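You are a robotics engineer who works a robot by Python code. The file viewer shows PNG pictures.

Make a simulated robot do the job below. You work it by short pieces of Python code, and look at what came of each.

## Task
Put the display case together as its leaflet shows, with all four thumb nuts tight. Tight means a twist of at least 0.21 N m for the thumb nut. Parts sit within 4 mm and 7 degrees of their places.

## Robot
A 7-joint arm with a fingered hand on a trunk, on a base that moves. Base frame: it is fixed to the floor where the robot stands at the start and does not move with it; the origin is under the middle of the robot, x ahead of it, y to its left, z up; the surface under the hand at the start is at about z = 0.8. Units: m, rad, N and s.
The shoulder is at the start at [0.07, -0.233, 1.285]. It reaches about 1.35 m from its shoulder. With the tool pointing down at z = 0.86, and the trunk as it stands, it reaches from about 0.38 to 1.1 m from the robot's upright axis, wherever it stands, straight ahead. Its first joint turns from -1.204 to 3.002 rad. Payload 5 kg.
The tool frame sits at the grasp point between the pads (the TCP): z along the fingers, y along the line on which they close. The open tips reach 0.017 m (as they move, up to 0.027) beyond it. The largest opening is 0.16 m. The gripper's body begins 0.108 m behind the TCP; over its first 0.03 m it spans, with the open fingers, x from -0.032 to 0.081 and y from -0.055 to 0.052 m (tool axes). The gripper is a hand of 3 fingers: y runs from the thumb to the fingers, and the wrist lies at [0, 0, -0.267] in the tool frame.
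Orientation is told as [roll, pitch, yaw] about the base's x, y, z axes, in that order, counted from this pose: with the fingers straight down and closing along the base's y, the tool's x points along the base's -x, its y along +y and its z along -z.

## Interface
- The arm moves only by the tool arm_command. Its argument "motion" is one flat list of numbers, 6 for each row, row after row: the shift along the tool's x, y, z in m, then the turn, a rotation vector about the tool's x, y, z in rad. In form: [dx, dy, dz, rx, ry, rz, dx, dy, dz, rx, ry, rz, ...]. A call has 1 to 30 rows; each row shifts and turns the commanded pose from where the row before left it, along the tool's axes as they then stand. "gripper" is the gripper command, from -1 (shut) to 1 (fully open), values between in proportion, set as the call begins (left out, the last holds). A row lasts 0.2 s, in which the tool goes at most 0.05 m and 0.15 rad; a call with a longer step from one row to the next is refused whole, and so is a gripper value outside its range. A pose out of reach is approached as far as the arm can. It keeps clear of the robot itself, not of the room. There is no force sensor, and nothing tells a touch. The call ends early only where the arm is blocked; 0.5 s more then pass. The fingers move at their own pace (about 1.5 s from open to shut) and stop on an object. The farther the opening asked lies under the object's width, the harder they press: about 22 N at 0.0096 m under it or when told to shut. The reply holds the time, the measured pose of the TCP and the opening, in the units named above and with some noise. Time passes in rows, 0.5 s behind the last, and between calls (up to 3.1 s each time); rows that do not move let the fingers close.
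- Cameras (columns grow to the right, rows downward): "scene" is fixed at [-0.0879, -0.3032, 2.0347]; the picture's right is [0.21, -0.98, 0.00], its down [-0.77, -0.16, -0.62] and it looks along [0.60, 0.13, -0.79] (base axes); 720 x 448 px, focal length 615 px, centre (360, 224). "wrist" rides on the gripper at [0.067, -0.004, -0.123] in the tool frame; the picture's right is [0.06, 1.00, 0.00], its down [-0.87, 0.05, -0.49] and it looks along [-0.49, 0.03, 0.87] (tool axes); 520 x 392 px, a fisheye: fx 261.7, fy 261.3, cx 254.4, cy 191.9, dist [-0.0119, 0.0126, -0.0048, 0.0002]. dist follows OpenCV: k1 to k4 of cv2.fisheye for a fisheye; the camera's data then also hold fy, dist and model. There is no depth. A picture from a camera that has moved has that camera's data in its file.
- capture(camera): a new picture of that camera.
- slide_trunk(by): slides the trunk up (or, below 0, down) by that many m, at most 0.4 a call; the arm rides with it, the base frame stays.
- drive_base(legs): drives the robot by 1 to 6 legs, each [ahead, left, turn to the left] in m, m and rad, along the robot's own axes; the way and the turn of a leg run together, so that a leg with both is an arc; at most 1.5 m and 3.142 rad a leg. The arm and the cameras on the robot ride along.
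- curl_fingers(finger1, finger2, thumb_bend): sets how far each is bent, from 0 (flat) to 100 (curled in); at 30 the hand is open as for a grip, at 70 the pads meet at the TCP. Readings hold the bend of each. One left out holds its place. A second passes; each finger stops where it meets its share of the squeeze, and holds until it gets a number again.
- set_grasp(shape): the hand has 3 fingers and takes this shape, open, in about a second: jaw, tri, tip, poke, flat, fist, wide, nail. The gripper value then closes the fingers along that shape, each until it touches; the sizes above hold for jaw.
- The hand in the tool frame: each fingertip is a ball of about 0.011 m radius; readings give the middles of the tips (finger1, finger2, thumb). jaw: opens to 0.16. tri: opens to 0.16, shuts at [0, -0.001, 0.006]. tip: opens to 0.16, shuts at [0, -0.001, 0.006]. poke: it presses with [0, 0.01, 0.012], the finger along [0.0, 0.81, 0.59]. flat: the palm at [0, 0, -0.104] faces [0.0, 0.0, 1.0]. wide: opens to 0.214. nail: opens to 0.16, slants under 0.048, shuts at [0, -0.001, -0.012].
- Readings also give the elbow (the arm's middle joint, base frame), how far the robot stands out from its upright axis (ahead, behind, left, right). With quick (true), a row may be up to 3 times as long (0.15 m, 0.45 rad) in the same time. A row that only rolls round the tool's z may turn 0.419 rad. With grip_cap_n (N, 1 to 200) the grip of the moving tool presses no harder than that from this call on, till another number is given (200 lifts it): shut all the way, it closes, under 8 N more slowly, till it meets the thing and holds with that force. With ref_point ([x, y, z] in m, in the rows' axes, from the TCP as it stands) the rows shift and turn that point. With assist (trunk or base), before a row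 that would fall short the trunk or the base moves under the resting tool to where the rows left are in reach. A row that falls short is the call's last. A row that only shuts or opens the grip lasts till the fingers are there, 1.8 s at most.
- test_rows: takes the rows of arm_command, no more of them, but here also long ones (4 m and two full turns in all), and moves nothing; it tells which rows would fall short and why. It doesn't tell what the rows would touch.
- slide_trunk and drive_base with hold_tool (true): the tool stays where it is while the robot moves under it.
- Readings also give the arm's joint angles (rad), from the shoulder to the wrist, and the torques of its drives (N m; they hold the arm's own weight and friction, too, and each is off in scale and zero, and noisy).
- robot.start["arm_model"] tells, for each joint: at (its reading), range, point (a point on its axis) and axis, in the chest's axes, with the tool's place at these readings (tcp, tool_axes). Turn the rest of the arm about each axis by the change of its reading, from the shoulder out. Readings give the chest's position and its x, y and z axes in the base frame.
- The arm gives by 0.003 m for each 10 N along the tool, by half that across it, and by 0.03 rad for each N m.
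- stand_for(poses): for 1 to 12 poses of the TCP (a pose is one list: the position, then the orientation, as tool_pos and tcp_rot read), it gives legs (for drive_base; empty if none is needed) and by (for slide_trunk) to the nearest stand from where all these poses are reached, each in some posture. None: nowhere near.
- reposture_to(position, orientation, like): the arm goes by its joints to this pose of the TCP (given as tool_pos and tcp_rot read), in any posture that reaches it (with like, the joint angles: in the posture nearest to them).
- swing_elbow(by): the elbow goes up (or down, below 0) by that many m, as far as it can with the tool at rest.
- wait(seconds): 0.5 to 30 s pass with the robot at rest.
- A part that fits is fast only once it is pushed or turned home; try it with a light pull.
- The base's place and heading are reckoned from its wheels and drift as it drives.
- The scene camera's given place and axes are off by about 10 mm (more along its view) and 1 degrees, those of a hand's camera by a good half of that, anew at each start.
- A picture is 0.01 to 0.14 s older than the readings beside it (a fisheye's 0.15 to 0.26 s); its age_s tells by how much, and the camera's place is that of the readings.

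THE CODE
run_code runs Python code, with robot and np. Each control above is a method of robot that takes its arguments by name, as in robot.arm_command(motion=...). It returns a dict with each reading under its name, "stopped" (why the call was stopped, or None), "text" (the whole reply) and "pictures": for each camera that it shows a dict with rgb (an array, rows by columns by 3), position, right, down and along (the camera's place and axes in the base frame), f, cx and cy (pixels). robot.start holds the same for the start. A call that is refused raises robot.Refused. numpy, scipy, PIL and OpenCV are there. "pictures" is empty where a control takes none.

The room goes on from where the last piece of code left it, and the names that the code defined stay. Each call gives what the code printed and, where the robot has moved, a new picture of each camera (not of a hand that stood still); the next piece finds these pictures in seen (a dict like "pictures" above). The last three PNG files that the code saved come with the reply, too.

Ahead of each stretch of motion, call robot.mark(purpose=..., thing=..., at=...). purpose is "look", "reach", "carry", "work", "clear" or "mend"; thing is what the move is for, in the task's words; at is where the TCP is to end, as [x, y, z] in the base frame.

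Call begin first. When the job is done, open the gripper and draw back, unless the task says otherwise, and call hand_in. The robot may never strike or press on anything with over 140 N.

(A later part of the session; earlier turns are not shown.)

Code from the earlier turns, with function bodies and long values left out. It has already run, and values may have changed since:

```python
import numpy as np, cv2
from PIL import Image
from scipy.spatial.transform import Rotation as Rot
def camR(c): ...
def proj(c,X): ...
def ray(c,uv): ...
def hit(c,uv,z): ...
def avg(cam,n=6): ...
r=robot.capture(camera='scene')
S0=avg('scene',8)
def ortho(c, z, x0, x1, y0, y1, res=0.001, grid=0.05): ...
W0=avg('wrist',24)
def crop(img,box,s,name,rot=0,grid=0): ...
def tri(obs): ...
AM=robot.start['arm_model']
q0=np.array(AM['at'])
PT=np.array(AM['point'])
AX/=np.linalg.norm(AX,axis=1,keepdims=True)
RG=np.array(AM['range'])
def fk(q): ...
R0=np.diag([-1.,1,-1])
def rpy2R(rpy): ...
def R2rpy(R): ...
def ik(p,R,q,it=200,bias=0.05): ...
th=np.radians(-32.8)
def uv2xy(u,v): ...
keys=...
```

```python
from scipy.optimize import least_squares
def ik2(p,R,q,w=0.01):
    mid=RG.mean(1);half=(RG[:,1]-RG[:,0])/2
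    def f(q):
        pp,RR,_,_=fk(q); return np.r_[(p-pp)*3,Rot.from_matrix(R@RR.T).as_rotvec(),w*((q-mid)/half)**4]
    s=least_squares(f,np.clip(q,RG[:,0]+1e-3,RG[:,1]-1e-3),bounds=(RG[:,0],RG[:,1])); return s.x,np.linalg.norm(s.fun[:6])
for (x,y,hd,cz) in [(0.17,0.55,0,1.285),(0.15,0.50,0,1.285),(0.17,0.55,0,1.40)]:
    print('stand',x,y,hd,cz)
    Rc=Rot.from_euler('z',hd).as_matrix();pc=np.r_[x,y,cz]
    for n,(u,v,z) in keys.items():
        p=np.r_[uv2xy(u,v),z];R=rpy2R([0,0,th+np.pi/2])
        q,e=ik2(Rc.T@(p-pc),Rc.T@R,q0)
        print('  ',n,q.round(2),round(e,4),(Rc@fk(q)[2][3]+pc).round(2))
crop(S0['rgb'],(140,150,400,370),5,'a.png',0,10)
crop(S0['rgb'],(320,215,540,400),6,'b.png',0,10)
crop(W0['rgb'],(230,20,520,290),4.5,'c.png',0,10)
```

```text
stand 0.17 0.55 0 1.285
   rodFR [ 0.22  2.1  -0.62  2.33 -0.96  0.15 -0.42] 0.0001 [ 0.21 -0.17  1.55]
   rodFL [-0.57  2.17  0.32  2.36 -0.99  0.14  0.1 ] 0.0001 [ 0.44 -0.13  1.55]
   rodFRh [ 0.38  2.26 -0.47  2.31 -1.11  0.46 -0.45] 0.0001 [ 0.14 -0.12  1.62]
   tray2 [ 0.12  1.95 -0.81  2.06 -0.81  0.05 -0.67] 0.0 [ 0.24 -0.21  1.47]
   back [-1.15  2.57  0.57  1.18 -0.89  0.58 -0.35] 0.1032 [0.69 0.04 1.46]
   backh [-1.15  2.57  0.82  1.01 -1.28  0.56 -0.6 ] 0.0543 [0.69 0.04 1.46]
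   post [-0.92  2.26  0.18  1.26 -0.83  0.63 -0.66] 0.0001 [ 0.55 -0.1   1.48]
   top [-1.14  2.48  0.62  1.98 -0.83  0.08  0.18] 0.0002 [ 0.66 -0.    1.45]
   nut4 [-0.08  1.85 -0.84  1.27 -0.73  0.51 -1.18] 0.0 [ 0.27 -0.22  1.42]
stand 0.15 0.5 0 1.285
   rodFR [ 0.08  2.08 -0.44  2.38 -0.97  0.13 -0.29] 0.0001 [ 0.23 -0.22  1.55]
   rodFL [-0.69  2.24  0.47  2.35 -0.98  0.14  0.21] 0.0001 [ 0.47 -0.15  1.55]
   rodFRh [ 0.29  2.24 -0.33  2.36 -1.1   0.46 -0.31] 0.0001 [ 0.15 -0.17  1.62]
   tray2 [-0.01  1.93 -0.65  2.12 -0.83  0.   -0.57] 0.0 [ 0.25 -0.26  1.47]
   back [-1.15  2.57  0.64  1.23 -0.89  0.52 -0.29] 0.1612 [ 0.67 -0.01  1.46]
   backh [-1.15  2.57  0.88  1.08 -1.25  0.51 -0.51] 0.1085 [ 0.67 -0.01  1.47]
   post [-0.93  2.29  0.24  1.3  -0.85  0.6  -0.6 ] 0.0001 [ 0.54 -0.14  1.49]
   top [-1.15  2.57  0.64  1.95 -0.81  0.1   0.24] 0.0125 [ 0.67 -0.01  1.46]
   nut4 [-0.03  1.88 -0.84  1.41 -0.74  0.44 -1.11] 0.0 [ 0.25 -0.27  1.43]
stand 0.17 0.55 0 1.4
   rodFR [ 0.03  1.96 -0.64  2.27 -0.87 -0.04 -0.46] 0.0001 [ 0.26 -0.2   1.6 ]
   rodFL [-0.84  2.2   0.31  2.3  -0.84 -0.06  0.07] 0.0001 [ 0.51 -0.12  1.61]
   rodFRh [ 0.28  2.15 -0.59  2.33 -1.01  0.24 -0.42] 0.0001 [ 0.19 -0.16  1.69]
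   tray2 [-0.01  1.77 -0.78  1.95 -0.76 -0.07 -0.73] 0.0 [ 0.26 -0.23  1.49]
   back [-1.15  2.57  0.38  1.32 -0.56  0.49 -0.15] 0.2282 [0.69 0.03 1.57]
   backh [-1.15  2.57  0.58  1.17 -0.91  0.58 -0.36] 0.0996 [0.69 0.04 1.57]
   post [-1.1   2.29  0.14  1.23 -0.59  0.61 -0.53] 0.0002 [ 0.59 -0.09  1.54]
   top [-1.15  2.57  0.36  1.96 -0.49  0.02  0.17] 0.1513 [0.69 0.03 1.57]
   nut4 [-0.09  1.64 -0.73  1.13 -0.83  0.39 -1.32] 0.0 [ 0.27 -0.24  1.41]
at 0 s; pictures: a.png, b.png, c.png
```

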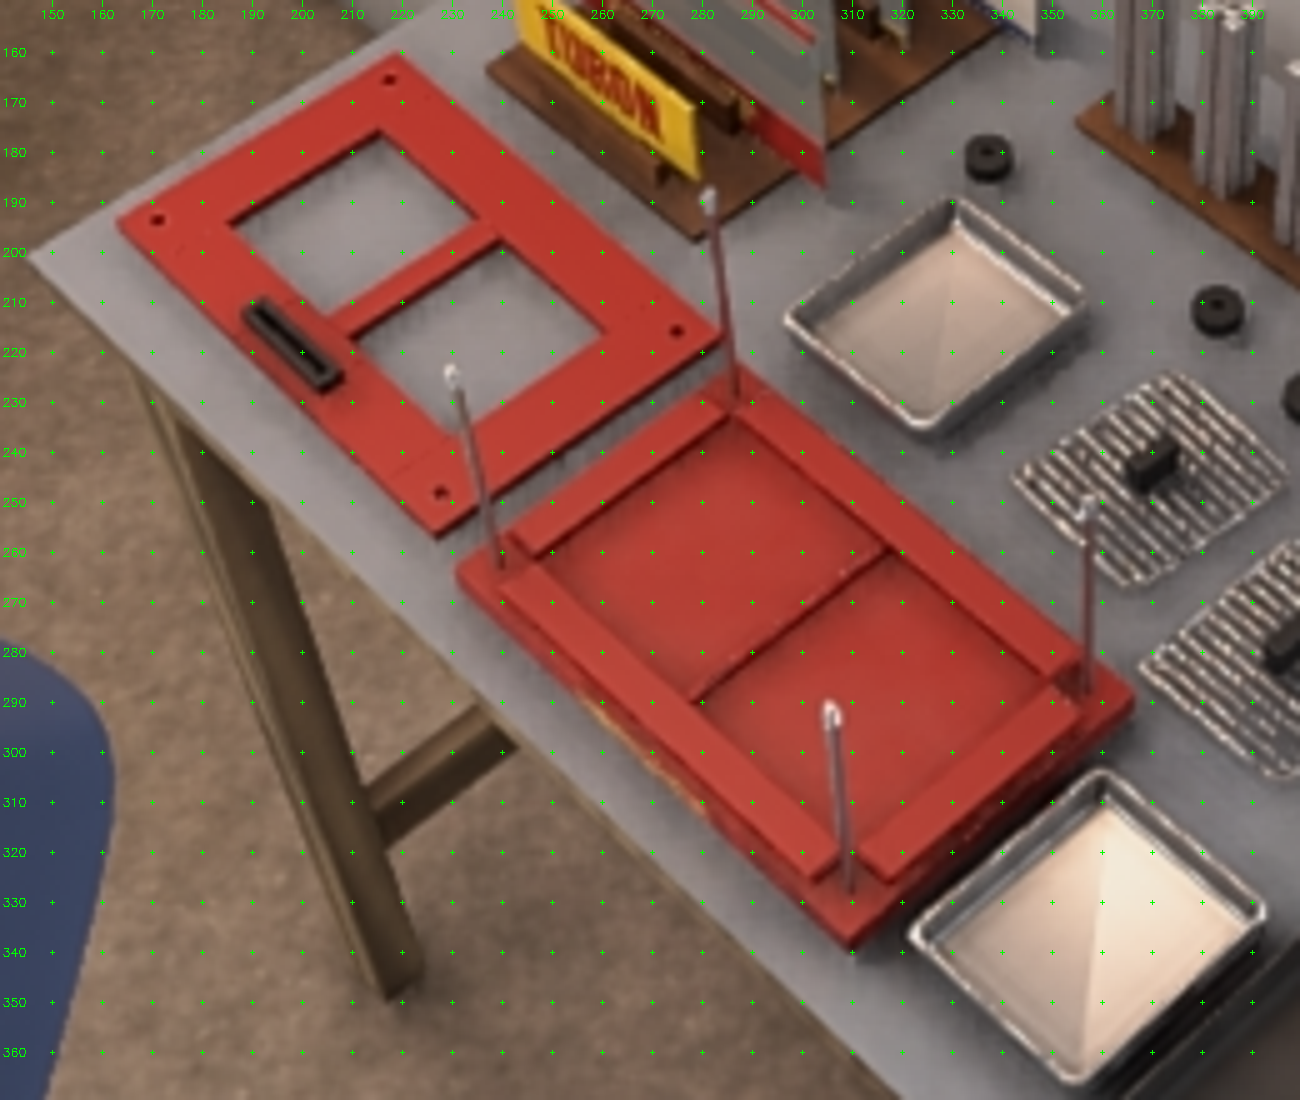

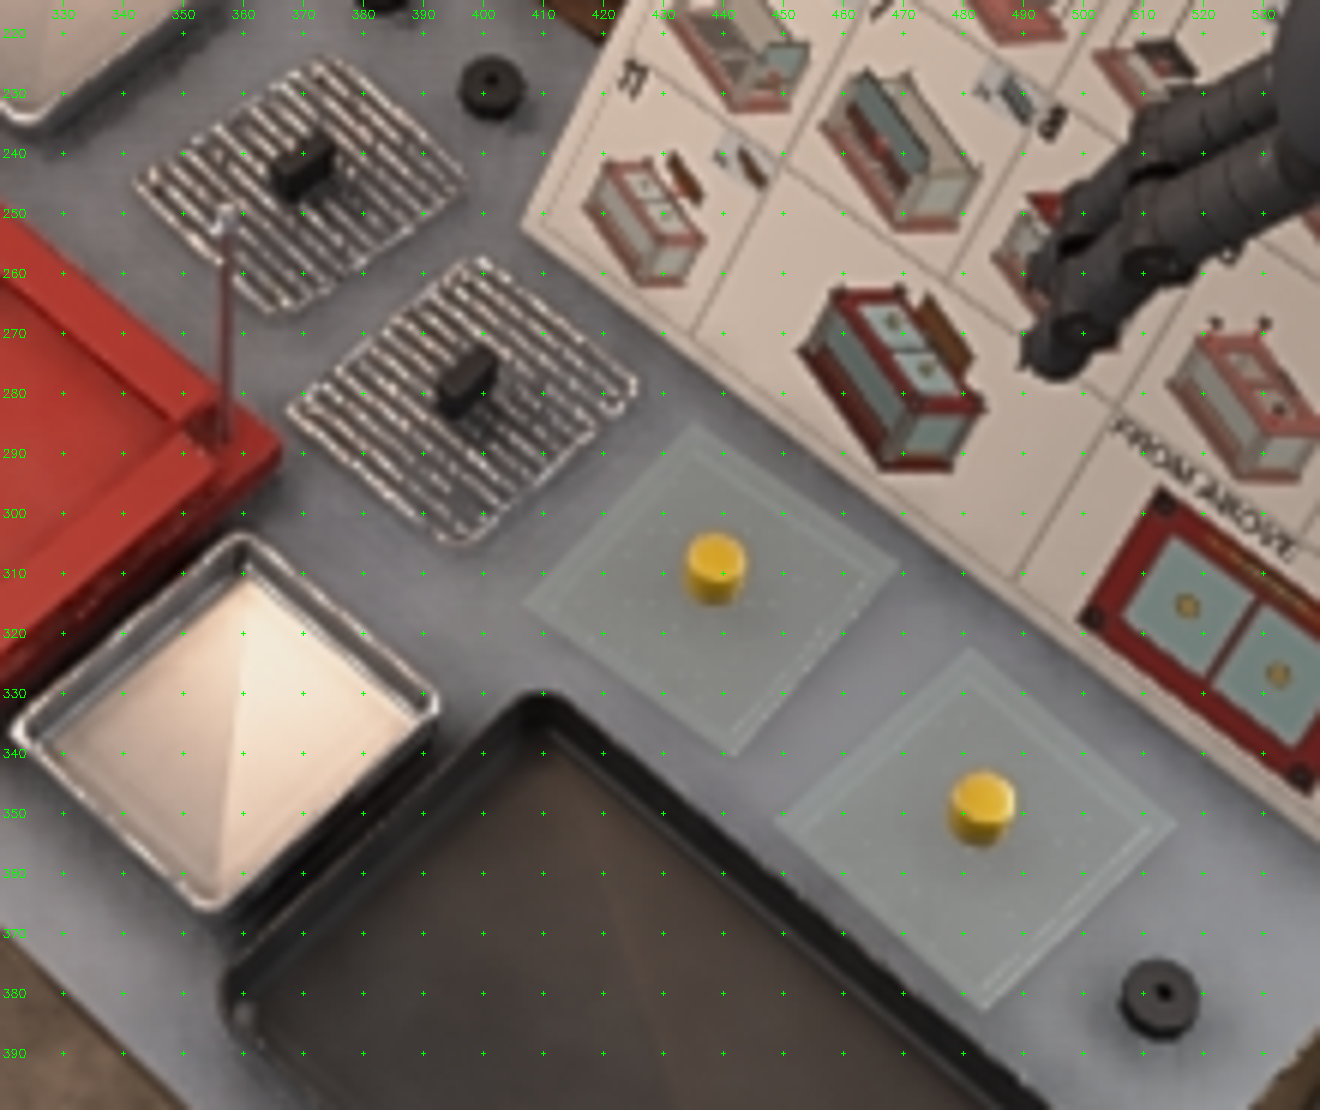

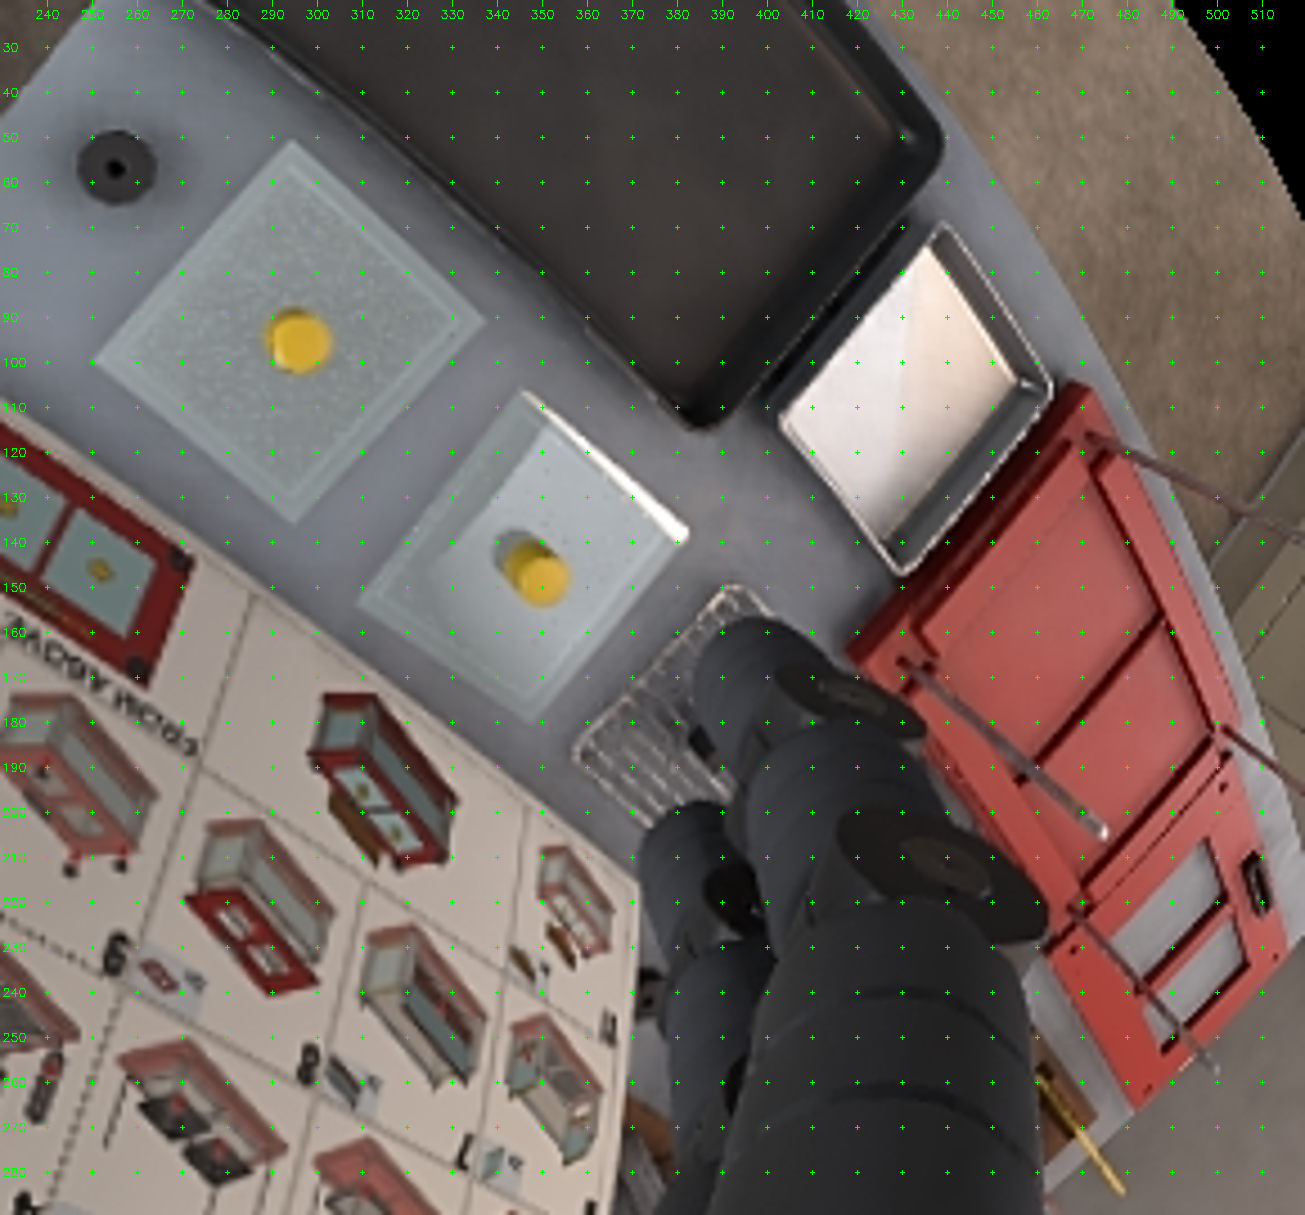

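```python
def evalstand(sx,sy,hd,cz,pr=False):
    Rc=Rot.from_euler('z',hd).as_matrix();pc=np.r_[sx,sy,cz]-Rc@np.array([0.066,-0.226,0])
    out=[]
    for n,(u,v,z) in keys.items():
        p=np.r_[uv2xy(u,v),z];R=rpy2R([0,0,th+np.pi/2])
        q,e=ik2(Rc.T@(p-pc),Rc.T@R,q0)
        m=np.minimum(q-RG[:,0],RG[:,1]-q)[:6].min()-e*10
        out.append(m)
        if pr: print('  ',n,q.round(2),round(e,4),(Rc@fk(q)[2][3]+pc).round(2))
    return pc,np.round(out,2)
for hd in (0.2,0.4,0.6):
    for (sx,sy) in [(0.24,0.32),(0.26,0.40)]:
        for cz in (1.285,1.2):
            pc,o=evalstand(sx,sy,hd,cz); print(hd,sx,sy,cz,pc.round(2),o,o.min())
```

```text
0.2 0.24 0.32 1.285 [0.13 0.53 1.28] [0.17 0.14 0.19 0.44 0.01 0.04 0.44 0.13 0.63] 0.01
0.2 0.24 0.32 1.2 [0.13 0.53 1.2 ] [ 0.17  0.14  0.15  0.39  0.05 -0.01  0.41  0.26  0.54] -0.01
0.2 0.26 0.4 1.285 [0.15 0.61 1.28] [0.29 0.18 0.19 0.51 0.04 0.09 0.41 0.23 0.71] 0.04
0.2 0.26 0.4 1.2 [0.15 0.61 1.2 ] [0.26 0.18 0.11 0.41 0.11 0.04 0.42 0.37 0.62] 0.04
0.4 0.24 0.32 1.285 [0.09 0.5  1.28] [0.18 0.14 0.12 0.41 0.11 0.19 0.57 0.27 0.62] 0.11
0.4 0.24 0.32 1.2 [0.09 0.5  1.2 ] [0.17 0.14 0.05 0.3  0.2  0.12 0.47 0.41 0.51] 0.05
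0.4 0.26 0.4 1.285 [0.11 0.58 1.28] [0.22 0.18 0.08 0.39 0.15 0.24 0.59 0.42 0.72] 0.08
0.4 0.26 0.4 1.2 [0.11 0.58 1.2 ] [0.14 0.18 0.01 0.28 0.25 0.17 0.5  0.46 0.53] 0.01
0.6 0.24 0.32 1.285 [0.06 0.47 1.28] [ 0.13  0.14 -0.    0.35  0.25  0.32  0.57  0.51  0.36] -0.0
0.6 0.24 0.32 1.2 [0.06 0.47 1.2 ] [ 0.05  0.14 -0.12  0.2   0.34  0.25  0.48  0.48  0.36] -0.12
0.6 0.26 0.4 1.285 [0.08 0.55 1.28] [ 0.06  0.18 -0.01  0.41  0.31  0.37  0.6   0.51  0.4 ] -0.01
0.6 0.26 0.4 1.2 [0.08 0.55 1.2 ] [-0.    0.18 -1.01  0.29  0.4   0.29  0.51  0.46  0.36] -1.01
at 0 s; pictures: none, as the robot has not moved
```

```python
S0['rd']=robot.start; W0['rd']=robot.start
hd=0.35
al=Rot.from_euler('z',-hd/2).as_matrix()[:2,:2]@np.array([0.10,0.56])/np.sinc(hd/2/np.pi)
print(al)
robot.mark(purpose='reach',thing='first tray',at=[0.85,0.28,1.11])
r=robot.drive_base(legs=[[float(al[0]),float(al[1]),hd]])
print(r['text']); last=r
```

```text
[0.19697708 0.53677163]
t: 3.4
tool_pos: [0.8576, 0.3039, 1.1116]
tcp_rot: [0.003, 0.002, 0.35]
gripper_width: 0.1597
shape: jaw
bend: [30.0, 30.0, 30.0]
fingertips: [[0.0152, 0.0899, 0.0064], [-0.0156, 0.0904, 0.0064], [0.0001, -0.0922, 0.0045]]
joint angles: [-0.382, 2.185, 0.36, 2.03, -1.22, 0.457, 0.771]
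joint torques: [23.44, 47.62, 16.75, -8.57, 0.14, 0.05, 0.04]
elbow: [0.552, 0.0108, 1.58]
trunk travel left (down, up): [-0.675, 0.265]
robot x, y, heading: [0.1041, 0.5748, 0.347]
stands out: [0.677, 0.28, 0.28, 0.797]
chest position: [0.1095, 0.5706, 1.2845]
chest axes: [[0.939, 0.3438, -0.0029], [-0.3438, 0.939, 0.0063], [0.0049, -0.0049, 1.0]]
at 3 s; pictures: scene, wrist
```

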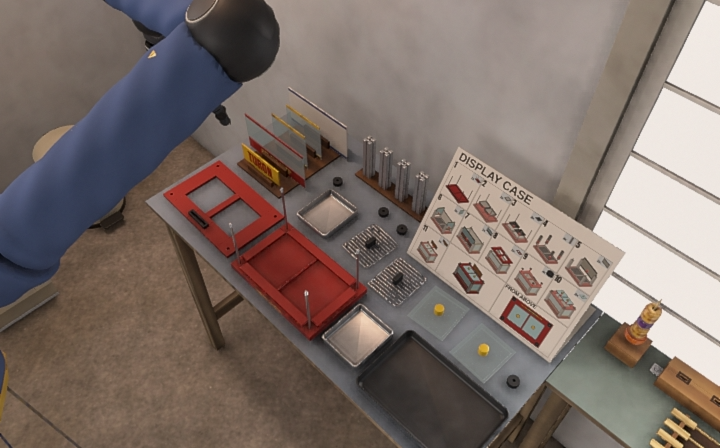

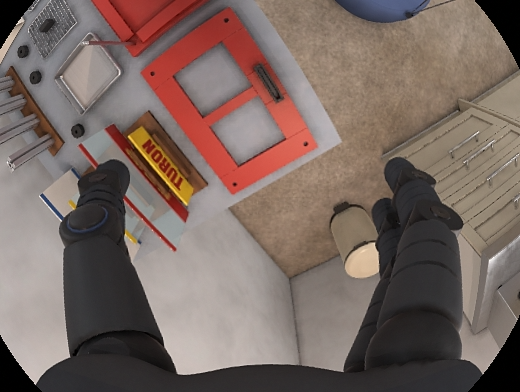

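```python
V={'W0':W0,'S0':S0}
def snap(name,n=10,scene=True):
    c=avg('wrist',n); del c['fr']; c['rd']={k:v for k,v in last.items() if k not in('pictures','text')}; V['W'+name]=c
    if scene:
        s=avg('scene',3); del s['fr']; s['rd']=c['rd']; V['S'+name]=s
    return c
W1=snap('1',16); S1=V['S1']
print({k:v for k,v in W1.items() if k not in('rgb','fr','rd')}); print({k:v for k,v in last['pictures']['wrist'].items() if k!='rgb'})
crop(W1['rgb'],(130,0,350,210),6,'a.png',0,10)
crop(W1['rgb'],(0,0,220,260),5,'b.png',0,10)
src=np.float32([[458.3,147],[624.5,252.5],[550.5,362.5],[406.5,252]]);dst=np.float32([[0,0],[1400,0],[1400,1000],[0,1000]])
Image.fromarray(cv2.warpPerspective(S1['rgb'],cv2.getPerspectiveTransform(src,dst),(1400,1000),flags=cv2.INTER_CUBIC)).save('c.png')
```

```text
{'position': array([0.7953, 0.2744, 1.2336]), 'right': array([-0.4022,  0.9156,  0.0041]), 'down': array([0.7989, 0.3488, 0.49  ]), 'along': array([ 0.4472,  0.2003, -0.8717]), 'f': 261.7, 'cx': 254.4, 'cy': 191.9, 'fy': 261.3, 'dist': array([-0.0119,  0.0126, -0.0048,  0.0002]), 'model': 'fisheye', 'age_s': 0.19}
Traceback (most recent call last):
  File "code8", line 9, in <module>
    print({k:v for k,v in W1.items() if k not in('rgb','fr','rd')}); print({k:v for k,v in last['pictures']['wrist'].items() if k!='rgb'})
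                                                                                           ~~~~~~~~~~~~~~~~^^^^^^^^^
KeyError: 'wrist'
at 3 s; pictures: none, as the robot has not moved
```

```python
crop(W1['rgb'],(130,0,350,210),6,'a.png',0,10)
crop(W1['rgb'],(0,0,220,260),5,'b.png',0,10)
src=np.float32([[458.3,147],[624.5,252.5],[550.5,362.5],[406.5,252]]);dst=np.float32([[0,0],[1400,0],[1400,1000],[0,1000]])
Image.fromarray(cv2.warpPerspective(S1['rgb'],cv2.getPerspectiveTransform(src,dst),(1400,1000),flags=cv2.INTER_CUBIC)).save('c.png')
```

```text
at 3 s; pictures: a.png, b.png, c.png
```

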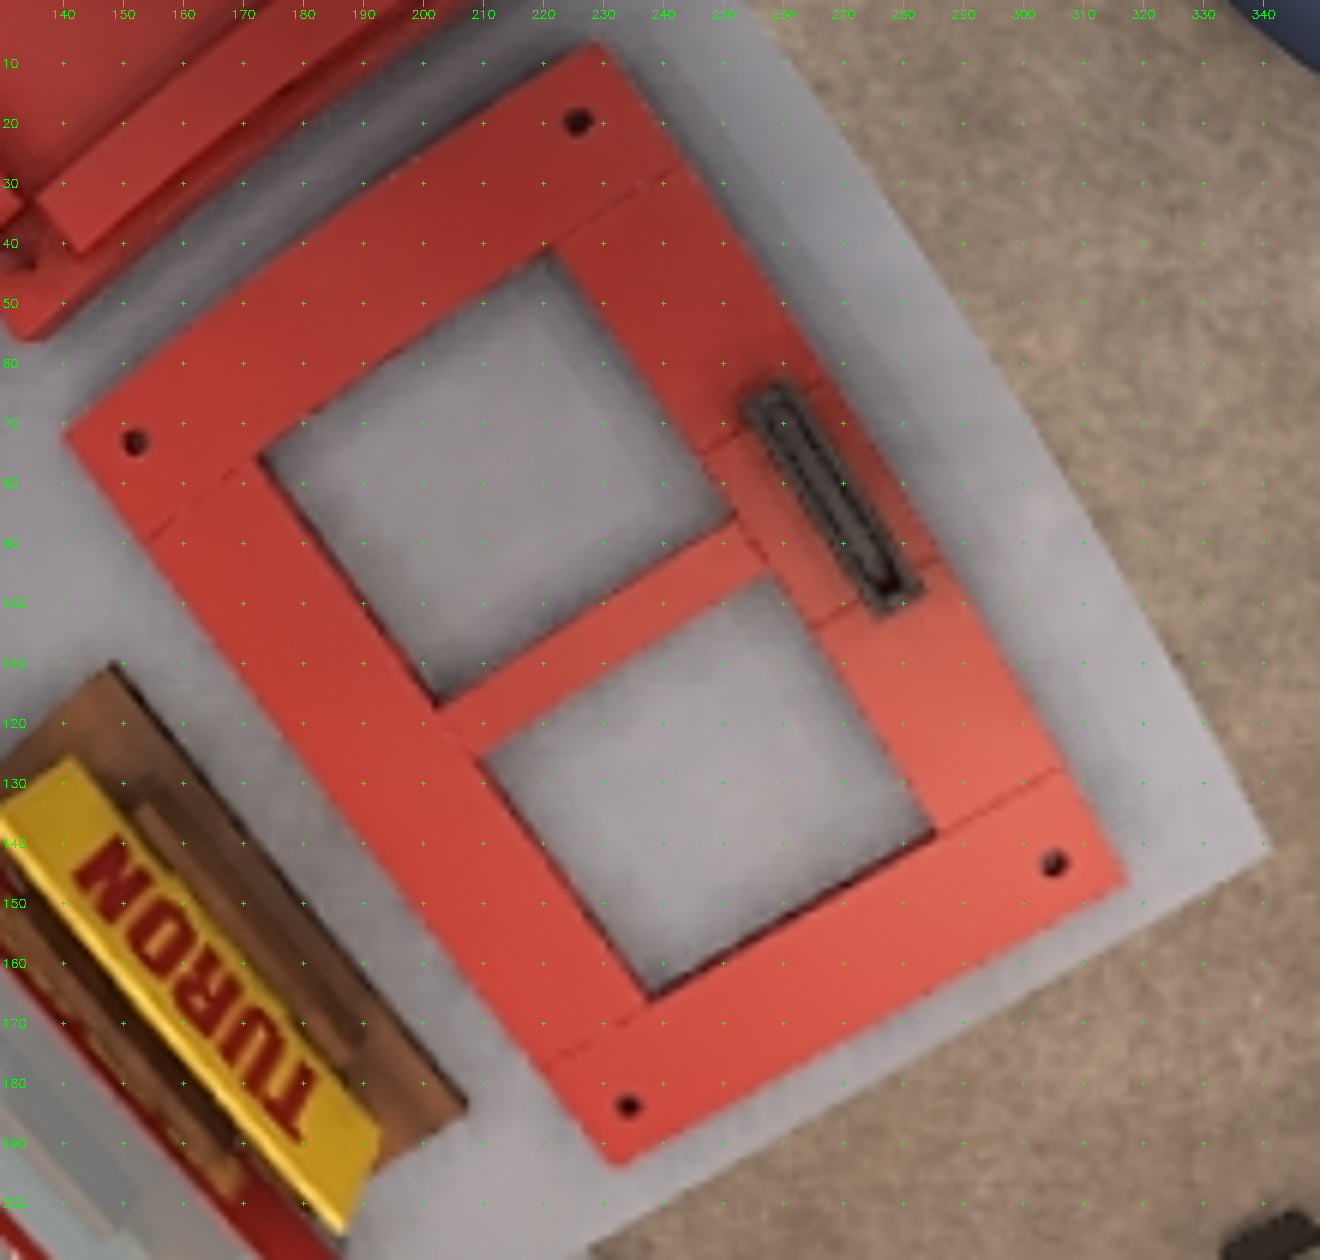

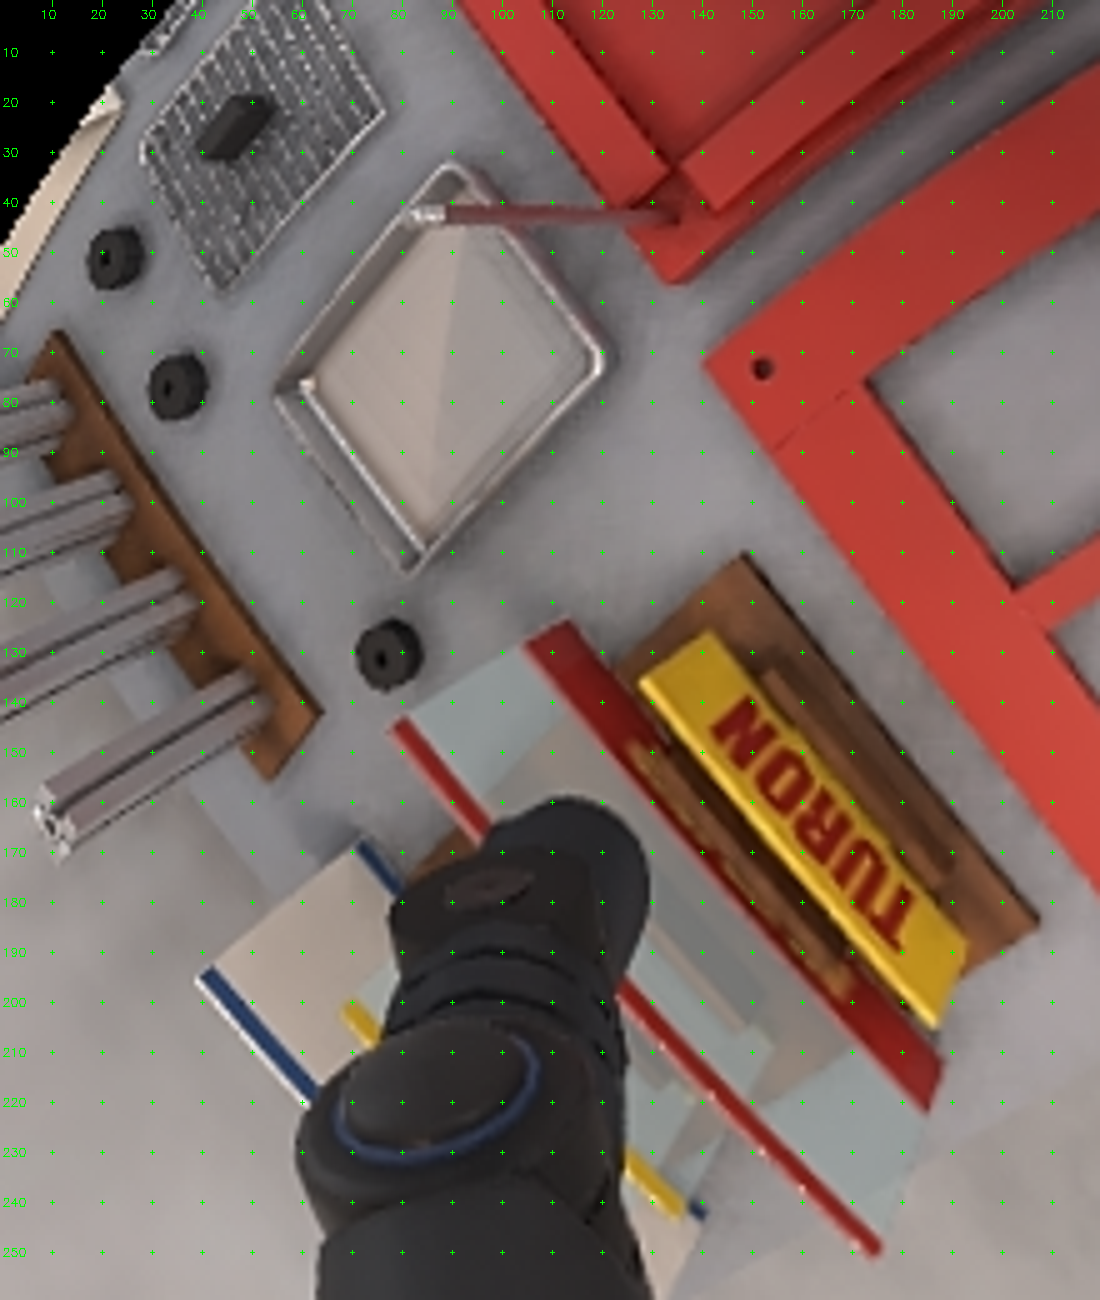

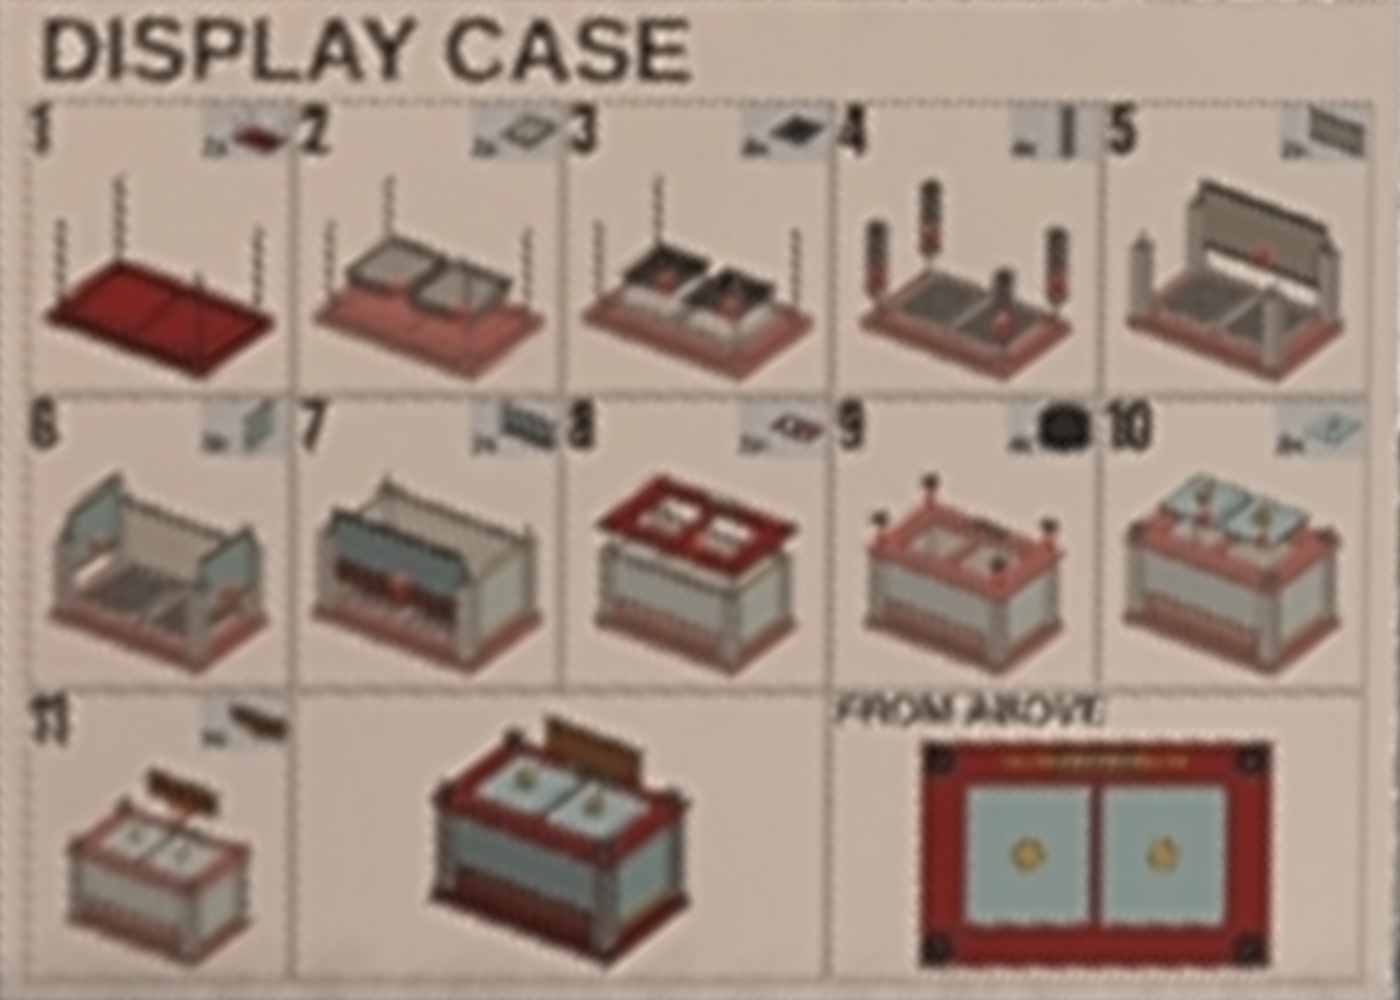

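```python
def pose_of(rd): return np.array(rd['tool_pos']),rpy2R(rd['tcp_rot'])
for c in (W0,W1):
    p,R=pose_of(c['rd']); print((R.T@(c['position']-p)).round(4),(camR(c)@R).round(4).ravel())
OBS={}  # name -> {view:(u,v)}
def ob(view,**kw):
    for k,uv in kw.items(): OBS.setdefault(k,{})[view]=np.array(uv,float)
ob('S0',hFL=(171.1,193.6),hBL=(217.6,165.5),hBR=(275.0,215.7),hFR=(227.9,248.1),n1=(337.2,179.7),n2=(383,210.0),n3=(401.4,227.7),n4=(513.5,379.8),k1=(438.8,307.3),k2=(483.3,347.2),
   tabFL=(144.8,201.3),wFL=(185.2,194.2),wBL=(215.6,175.2),wBR=(261.0,215.6),rkR=(278.6,197.0),rkL=(236.6,163.2),sgR=(278.0,170.6),sgL=(241.3,142.6),fpR=(302.2,156.4),fpL=(244.6,112.6),bpR=(346.2,125.8),pbL=(354.6,173.6),
   l1a=(406.7,314.8),l1b=(441.8,340.3),l1c=(469.6,309),l2a=(448.6,351.3),l2b=(483.4,383),l2c=(515.6,351.7),l2d=(481.2,322.4),lfR=(550.5,362.5),lfL=(406.3,251.5),bFR=(309.4,337.4),bBR=(366.6,288.4),rFRt=(305.8,290.6),rBLt=(281.4,187.6),p1t=(369.3,139.0))
ob('W1',hFL=(305.2,143.4),hBL=(234.2,183.8),hBR=(152.0,73.3),hFR=(225.8,19.8),n1=(75.8,131.6),n2=(32.9,77.5),n3=(19.9,51.2),tabFL=(341.5,141.5),wFL=(285.6,138.2),wBL=(238.0,166.4),wBR=(172.2,75.6),
   rkR=(148.0,110.2),rkL=(207.2,184),sgR=(127.8,135.8),sgL=(186.2,204.8),fpR=(78.2,144.8),fpL=(174.5,250.5),bpR=(39,195.3),pbL=(63.6,142.4),rBLt=(82.5,42.2),p1t=(9.6,164))
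ob('W0',hFL=(512.8,232.3),hBL=(483.8,262.3),hBR=(468.0,230.6),hFR=(501.5,194.2),n4=(255.0,56.9),k1=(350.0,148.5),k2=(296.3,95.8),l1a=(382.8,138.2),l1b=(345.5,106),l1c=(308.5,153.5),l2a=(337.6,90.8),l2b=(294.3,50.8),l2c=(250.2,99.5),l2d=(294.6,136.2),bFR=(471.2,105.5),rBLt=(499.6,257.2))
CAL=dict(w=np.zeros(6),s=np.zeros(6),d=np.zeros(3),pv={})
def adj(c,d):
    # d: shift (3) and rotvec (3) in camera axes
    R=camR(c); u,_,vt=np.linalg.svd(R); R=u@vt
    c=dict(c); c['position']=np.asarray(c['position'])+d[:3]@R; R=Rot.from_rotvec(d[3:]).as_matrix().T@R
    c['right'],c['down'],c['along']=R; return c
def cam(name,C=None):
    C=C or CAL; c=V[name]
    if name[0]=='S': return adj(c,C['s'])
    c=adj(c,C['w']+C['pv'].get(name,0))
    if name=='W0':
        Rz=Rot.from_euler('z',C['d'][2]).as_matrix(); c['position']=Rz@c['position']+np.r_[C['d'][:2],0]
        c['right'],c['down'],c['along']=camR(c)@Rz.T
    return c
LM={}
def ba(zpri={},verbose=True):
    names=[k for k in OBS if len(OBS[k])>1]; views=sorted({v for k in names for v in OBS[k]}); wv=[v for v in views if v[0]=='W']
    for k in names:
        if k not in LM: LM[k]=tri([(cam(v),uv) for v,uv in OBS[k].items()])[0]
    idx={v:[i for i,k in enumerate(names) if v in OBS[k]] for v in views}; uvs={v:np.array([OBS[names[i]][v] for i in idx[v]]) for v in views}
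    x0=np.r_[CAL['w'],CAL['s'],CAL['d'],np.concatenate([CAL['pv'].get(v,np.zeros(6)) for v in wv]),np.concatenate([LM[k] for k in names])]
    n0=15+6*len(wv)
    def un(x): return dict(w=x[:6],s=x[6:12],d=x[12:15],pv={v:x[15+6*i:21+6*i] for i,v in enumerate(wv)}),x[n0:].reshape(-1,3)
    def f(x):
        C,L=un(x); r=[]
        for v in views: r.append(((proj(cam(v,C),L[idx[v]])-uvs[v])/0.4).ravel())
        r.append(C['w']/np.r_[[.004]*3,[.007]*3]); r.append(C['s']/np.r_[[.02]*3,[.02]*3]); r.append(C['d']/[.015,.015,.015])
        for v in wv: r.append(C['pv'][v]/np.r_[[.0003]*3,[.0012]*3])
        for k,(z,s) in zpri.items(): r.append([(L[names.index(k),2]-z)/s])
        return np.concatenate(r)
    s=least_squares(f,x0,loss='soft_l1',f_scale=2,x_scale=1e-3)
    C,L=un(s.x); CAL.update(C)
    for k,l in zip(names,L): LM[k]=l
    sd=np.sqrt(np.diag(np.linalg.inv(s.jac.T@s.jac)))
    print('w',(C['w']*1e3).round(1),'+-',(sd[:6]*1e3).round(1)); print('s',(C['s']*1e3).round(1),'d',(C['d']*1e3).round(1))
    if verbose:
        for i,k in enumerate(names): print(k,LM[k].round(4),(sd[n0+3*i:n0+3*i+3]*1e3).round(1),{v:tuple((proj(cam(v),LM[k])-uv).round(1).tolist()) for v,uv in OBS[k].items() if np.abs(proj(cam(v),LM[k])-uv).max()>0.6})
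ba()
```

```text
[ 0.0668 -0.0048 -0.1224] [ 0.063   0.998  -0.0021 -0.8689  0.0539 -0.4922 -0.491   0.0329  0.8705]
[ 0.0689 -0.006  -0.1219] [ 0.0639  0.998  -0.001  -0.8691  0.0552 -0.4916 -0.4905  0.0322  0.8708]
w [-0.3 -0.3  0.   2.5 -1.7 -2.2] +- [3.9 3.9 4.  6.  4.  5.6]
s [-5.4 -5.6 -0.3 14.2  7.9 -8.4] d [-5.  -0.7  6.7]
hFL [0.8926 0.4172 0.7923] [5.5 4.7 7.3] {}
hBL [1.0206 0.332  0.7914] [6.4 4.6 7.3] {}
hBR [0.8773 0.1207 0.7945] [5.4 4.5 7. ] {}
hFR [0.7508 0.2056 0.794 ] [5.  4.2 7. ] {}
n1 [ 1.0325 -0.01    0.8015] [6.5 5.5 7.2] {}
n2 [ 0.9513 -0.1528  0.8032] [6.3 6.5 7.1] {}
n3 [ 0.9029 -0.2102  0.8043] [6.2 7.  7.1] {}
n4 [ 0.5435 -0.5152  0.802 ] [ 7.3 10.1  7.7] {}
k1 [ 0.6829 -0.3346  0.81  ] [6.3 8.2 7.3] {}
k2 [ 0.6011 -0.4443  0.8123] [6.9 9.3 7.6] {}
tabFL [0.8617 0.4832 0.7788] [5.5 5.2 7.7] {}
wFL [0.8994 0.3807 0.791 ] [5.5 4.6 7.5] {}
wBL [0.9838 0.3249 0.7913] [6.2 4.5 7.7] {}
wBR [0.8702 0.1569 0.7939] [5.3 4.4 7.1] {}
rkR [0.9449 0.1323 0.7902] [5.8 4.5 7.2] {}
rkL [1.0423 0.2842 0.7899] [6.8 4.5 7.8] {}
sgR [0.9705 0.1343 0.8662] [5.7 4.6 6.5] {}
sgL [1.0513 0.2618 0.8669] [6.6 4.5 7.1] {}
fpR [0.991  0.0708 0.9132] [5.7 4.9 6.1] {}
fpL [1.1164 0.2684 0.9151] [7.3 4.7 6.8] {}
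bpR [ 1.1238 -0.0148  0.9167] [7.  5.7 6.3] {}
pbL [ 1.0753 -0.0491  0.7896] [7.  5.9 7.4] {}
l1a [ 0.6586 -0.2641  0.7933] [6.1 7.5 7.3] {}
l1b [ 0.6095 -0.3524  0.7939] [6.5 8.4 7.5] {}
l1c [ 0.7061 -0.406   0.7921] [6.8 8.9 7.9] {}
l2a [ 0.585  -0.371   0.7941] [6.6 8.6 7.5] {}
l2b [ 0.5267 -0.4529  0.7936] [7.1 9.4 7.6] {}
l2c [ 0.6166 -0.5179  0.7931] [ 7.3 10.1  8.2] {}
l2d [ 0.6758 -0.4358  0.7921] [6.9 9.2 8. ] {}
bFR [ 0.5479 -0.0606  0.803 ] [5.7 5.9 7.1] {}
rBLt [0.8349 0.0762 0.9583] [4.7 4.7 5.5] {}
p1t [ 1.0785 -0.0871  0.9256] [6.6 6.2 6.1] {}
at 3 s; pictures: none, as the robot has not moved
```

```python
th=np.radians(-33.5)
RT=Rot.from_euler('z',th).as_matrix()
def T2B(p): return np.asarray(p,float)@RT.T
def B2T(p): return np.asarray(p,float)@RT
def orthoT(c,z,u0,u1,v0,v1,res=0.0005,grid=0.02,gain=1.0):
    us=np.arange(u1,u0,-res); vs=np.arange(v1,v0,-res)
    U,Vv=np.meshgrid(us,vs,indexing='ij'); uv=proj(c,T2B(np.stack([U,Vv,np.full_like(U,z)],-1))).astype(np.float32)
    im=cv2.remap(c['rgb'],uv[...,0],uv[...,1],cv2.INTER_CUBIC)
    if gain!=1: im=(255*(im/255.)**(1/gain)).astype(np.uint8)
    if grid:
        for u in np.arange(np.ceil(u0/grid-1e-6)*grid,u1,grid):
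            i=int(round((u1-u)/res)); cv2.putText(im,'%.0f'%(u*1000),(1,i+4),0,0.38,(0,255,0),1)
            for v in np.arange(np.ceil(v0/grid-1e-6)*grid,v1,grid):
                j=int(round((v1-v)/res)); cv2.drawMarker(im,(j,i),(0,255,0),cv2.MARKER_CROSS,4,1)
        for v in np.arange(np.ceil(v0/grid-1e-6)*grid,v1,grid):
            j=int(round((v1-v)/res)); cv2.putText(im,'%.0f'%(v*1000),(j-11,11),0,0.38,(0,255,0),1)
    return im
def sv(im,name): Image.fromarray(im).save(name)
sv(orthoT(cam('S1'),0.812,0.42,1.04,-0.2,0.9,0.0007,0.05),'a.png')
sv(np.hstack([orthoT(cam(v),0.812,0.66,0.88,0.38,0.62,0.0004) for v in('S1','W1')]),'b.png')
for k in LM: print(k,B2T(LM[k]).round(4))
```

```text
hFL [0.5141 0.8406 0.7923]
hBL [0.6679 0.8402 0.7914]
hBR [0.6649 0.5848 0.7945]
hFR [0.5126 0.5859 0.794 ]
n1 [0.8666 0.5615 0.8015]
n2 [0.8776 0.3976 0.8032]
n3 [0.8689 0.323  0.8043]
n4 [ 0.7375 -0.1296  0.802 ]
k1 [0.7542 0.0979 0.81  ]
k2 [ 0.7465 -0.0388  0.8123]
tabFL [0.4518 0.8786 0.7788]
wFL [0.5399 0.8139 0.791 ]
wBL [0.6411 0.8139 0.7913]
wBR [0.639  0.6111 0.7939]
rkR [0.7149 0.6318 0.7902]
rkL [0.7123 0.8123 0.7899]
sgR [0.7352 0.6476 0.8662]
sgL [0.7322 0.7986 0.8669]
fpR [0.7873 0.6061 0.9132]
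fpL [0.7828 0.84   0.9151]
bpR [0.9453 0.6079 0.9167]
pbL [0.9238 0.5525 0.7896]
l1a [0.695  0.1432 0.7933]
l1b [0.7028 0.0426 0.7939]
l1c [0.8129 0.0512 0.7921]
l2a [0.6926 0.0135 0.7941]
l2b [ 0.6892 -0.087   0.7936]
l2c [ 0.8    -0.0916  0.7931]
l2d [0.8041 0.0096 0.7921]
bFR [0.4904 0.2519 0.803 ]
rBLt [0.6542 0.5243 0.9583]
p1t [0.9474 0.5226 0.9256]
at 3 s; pictures: a.png, b.png
```

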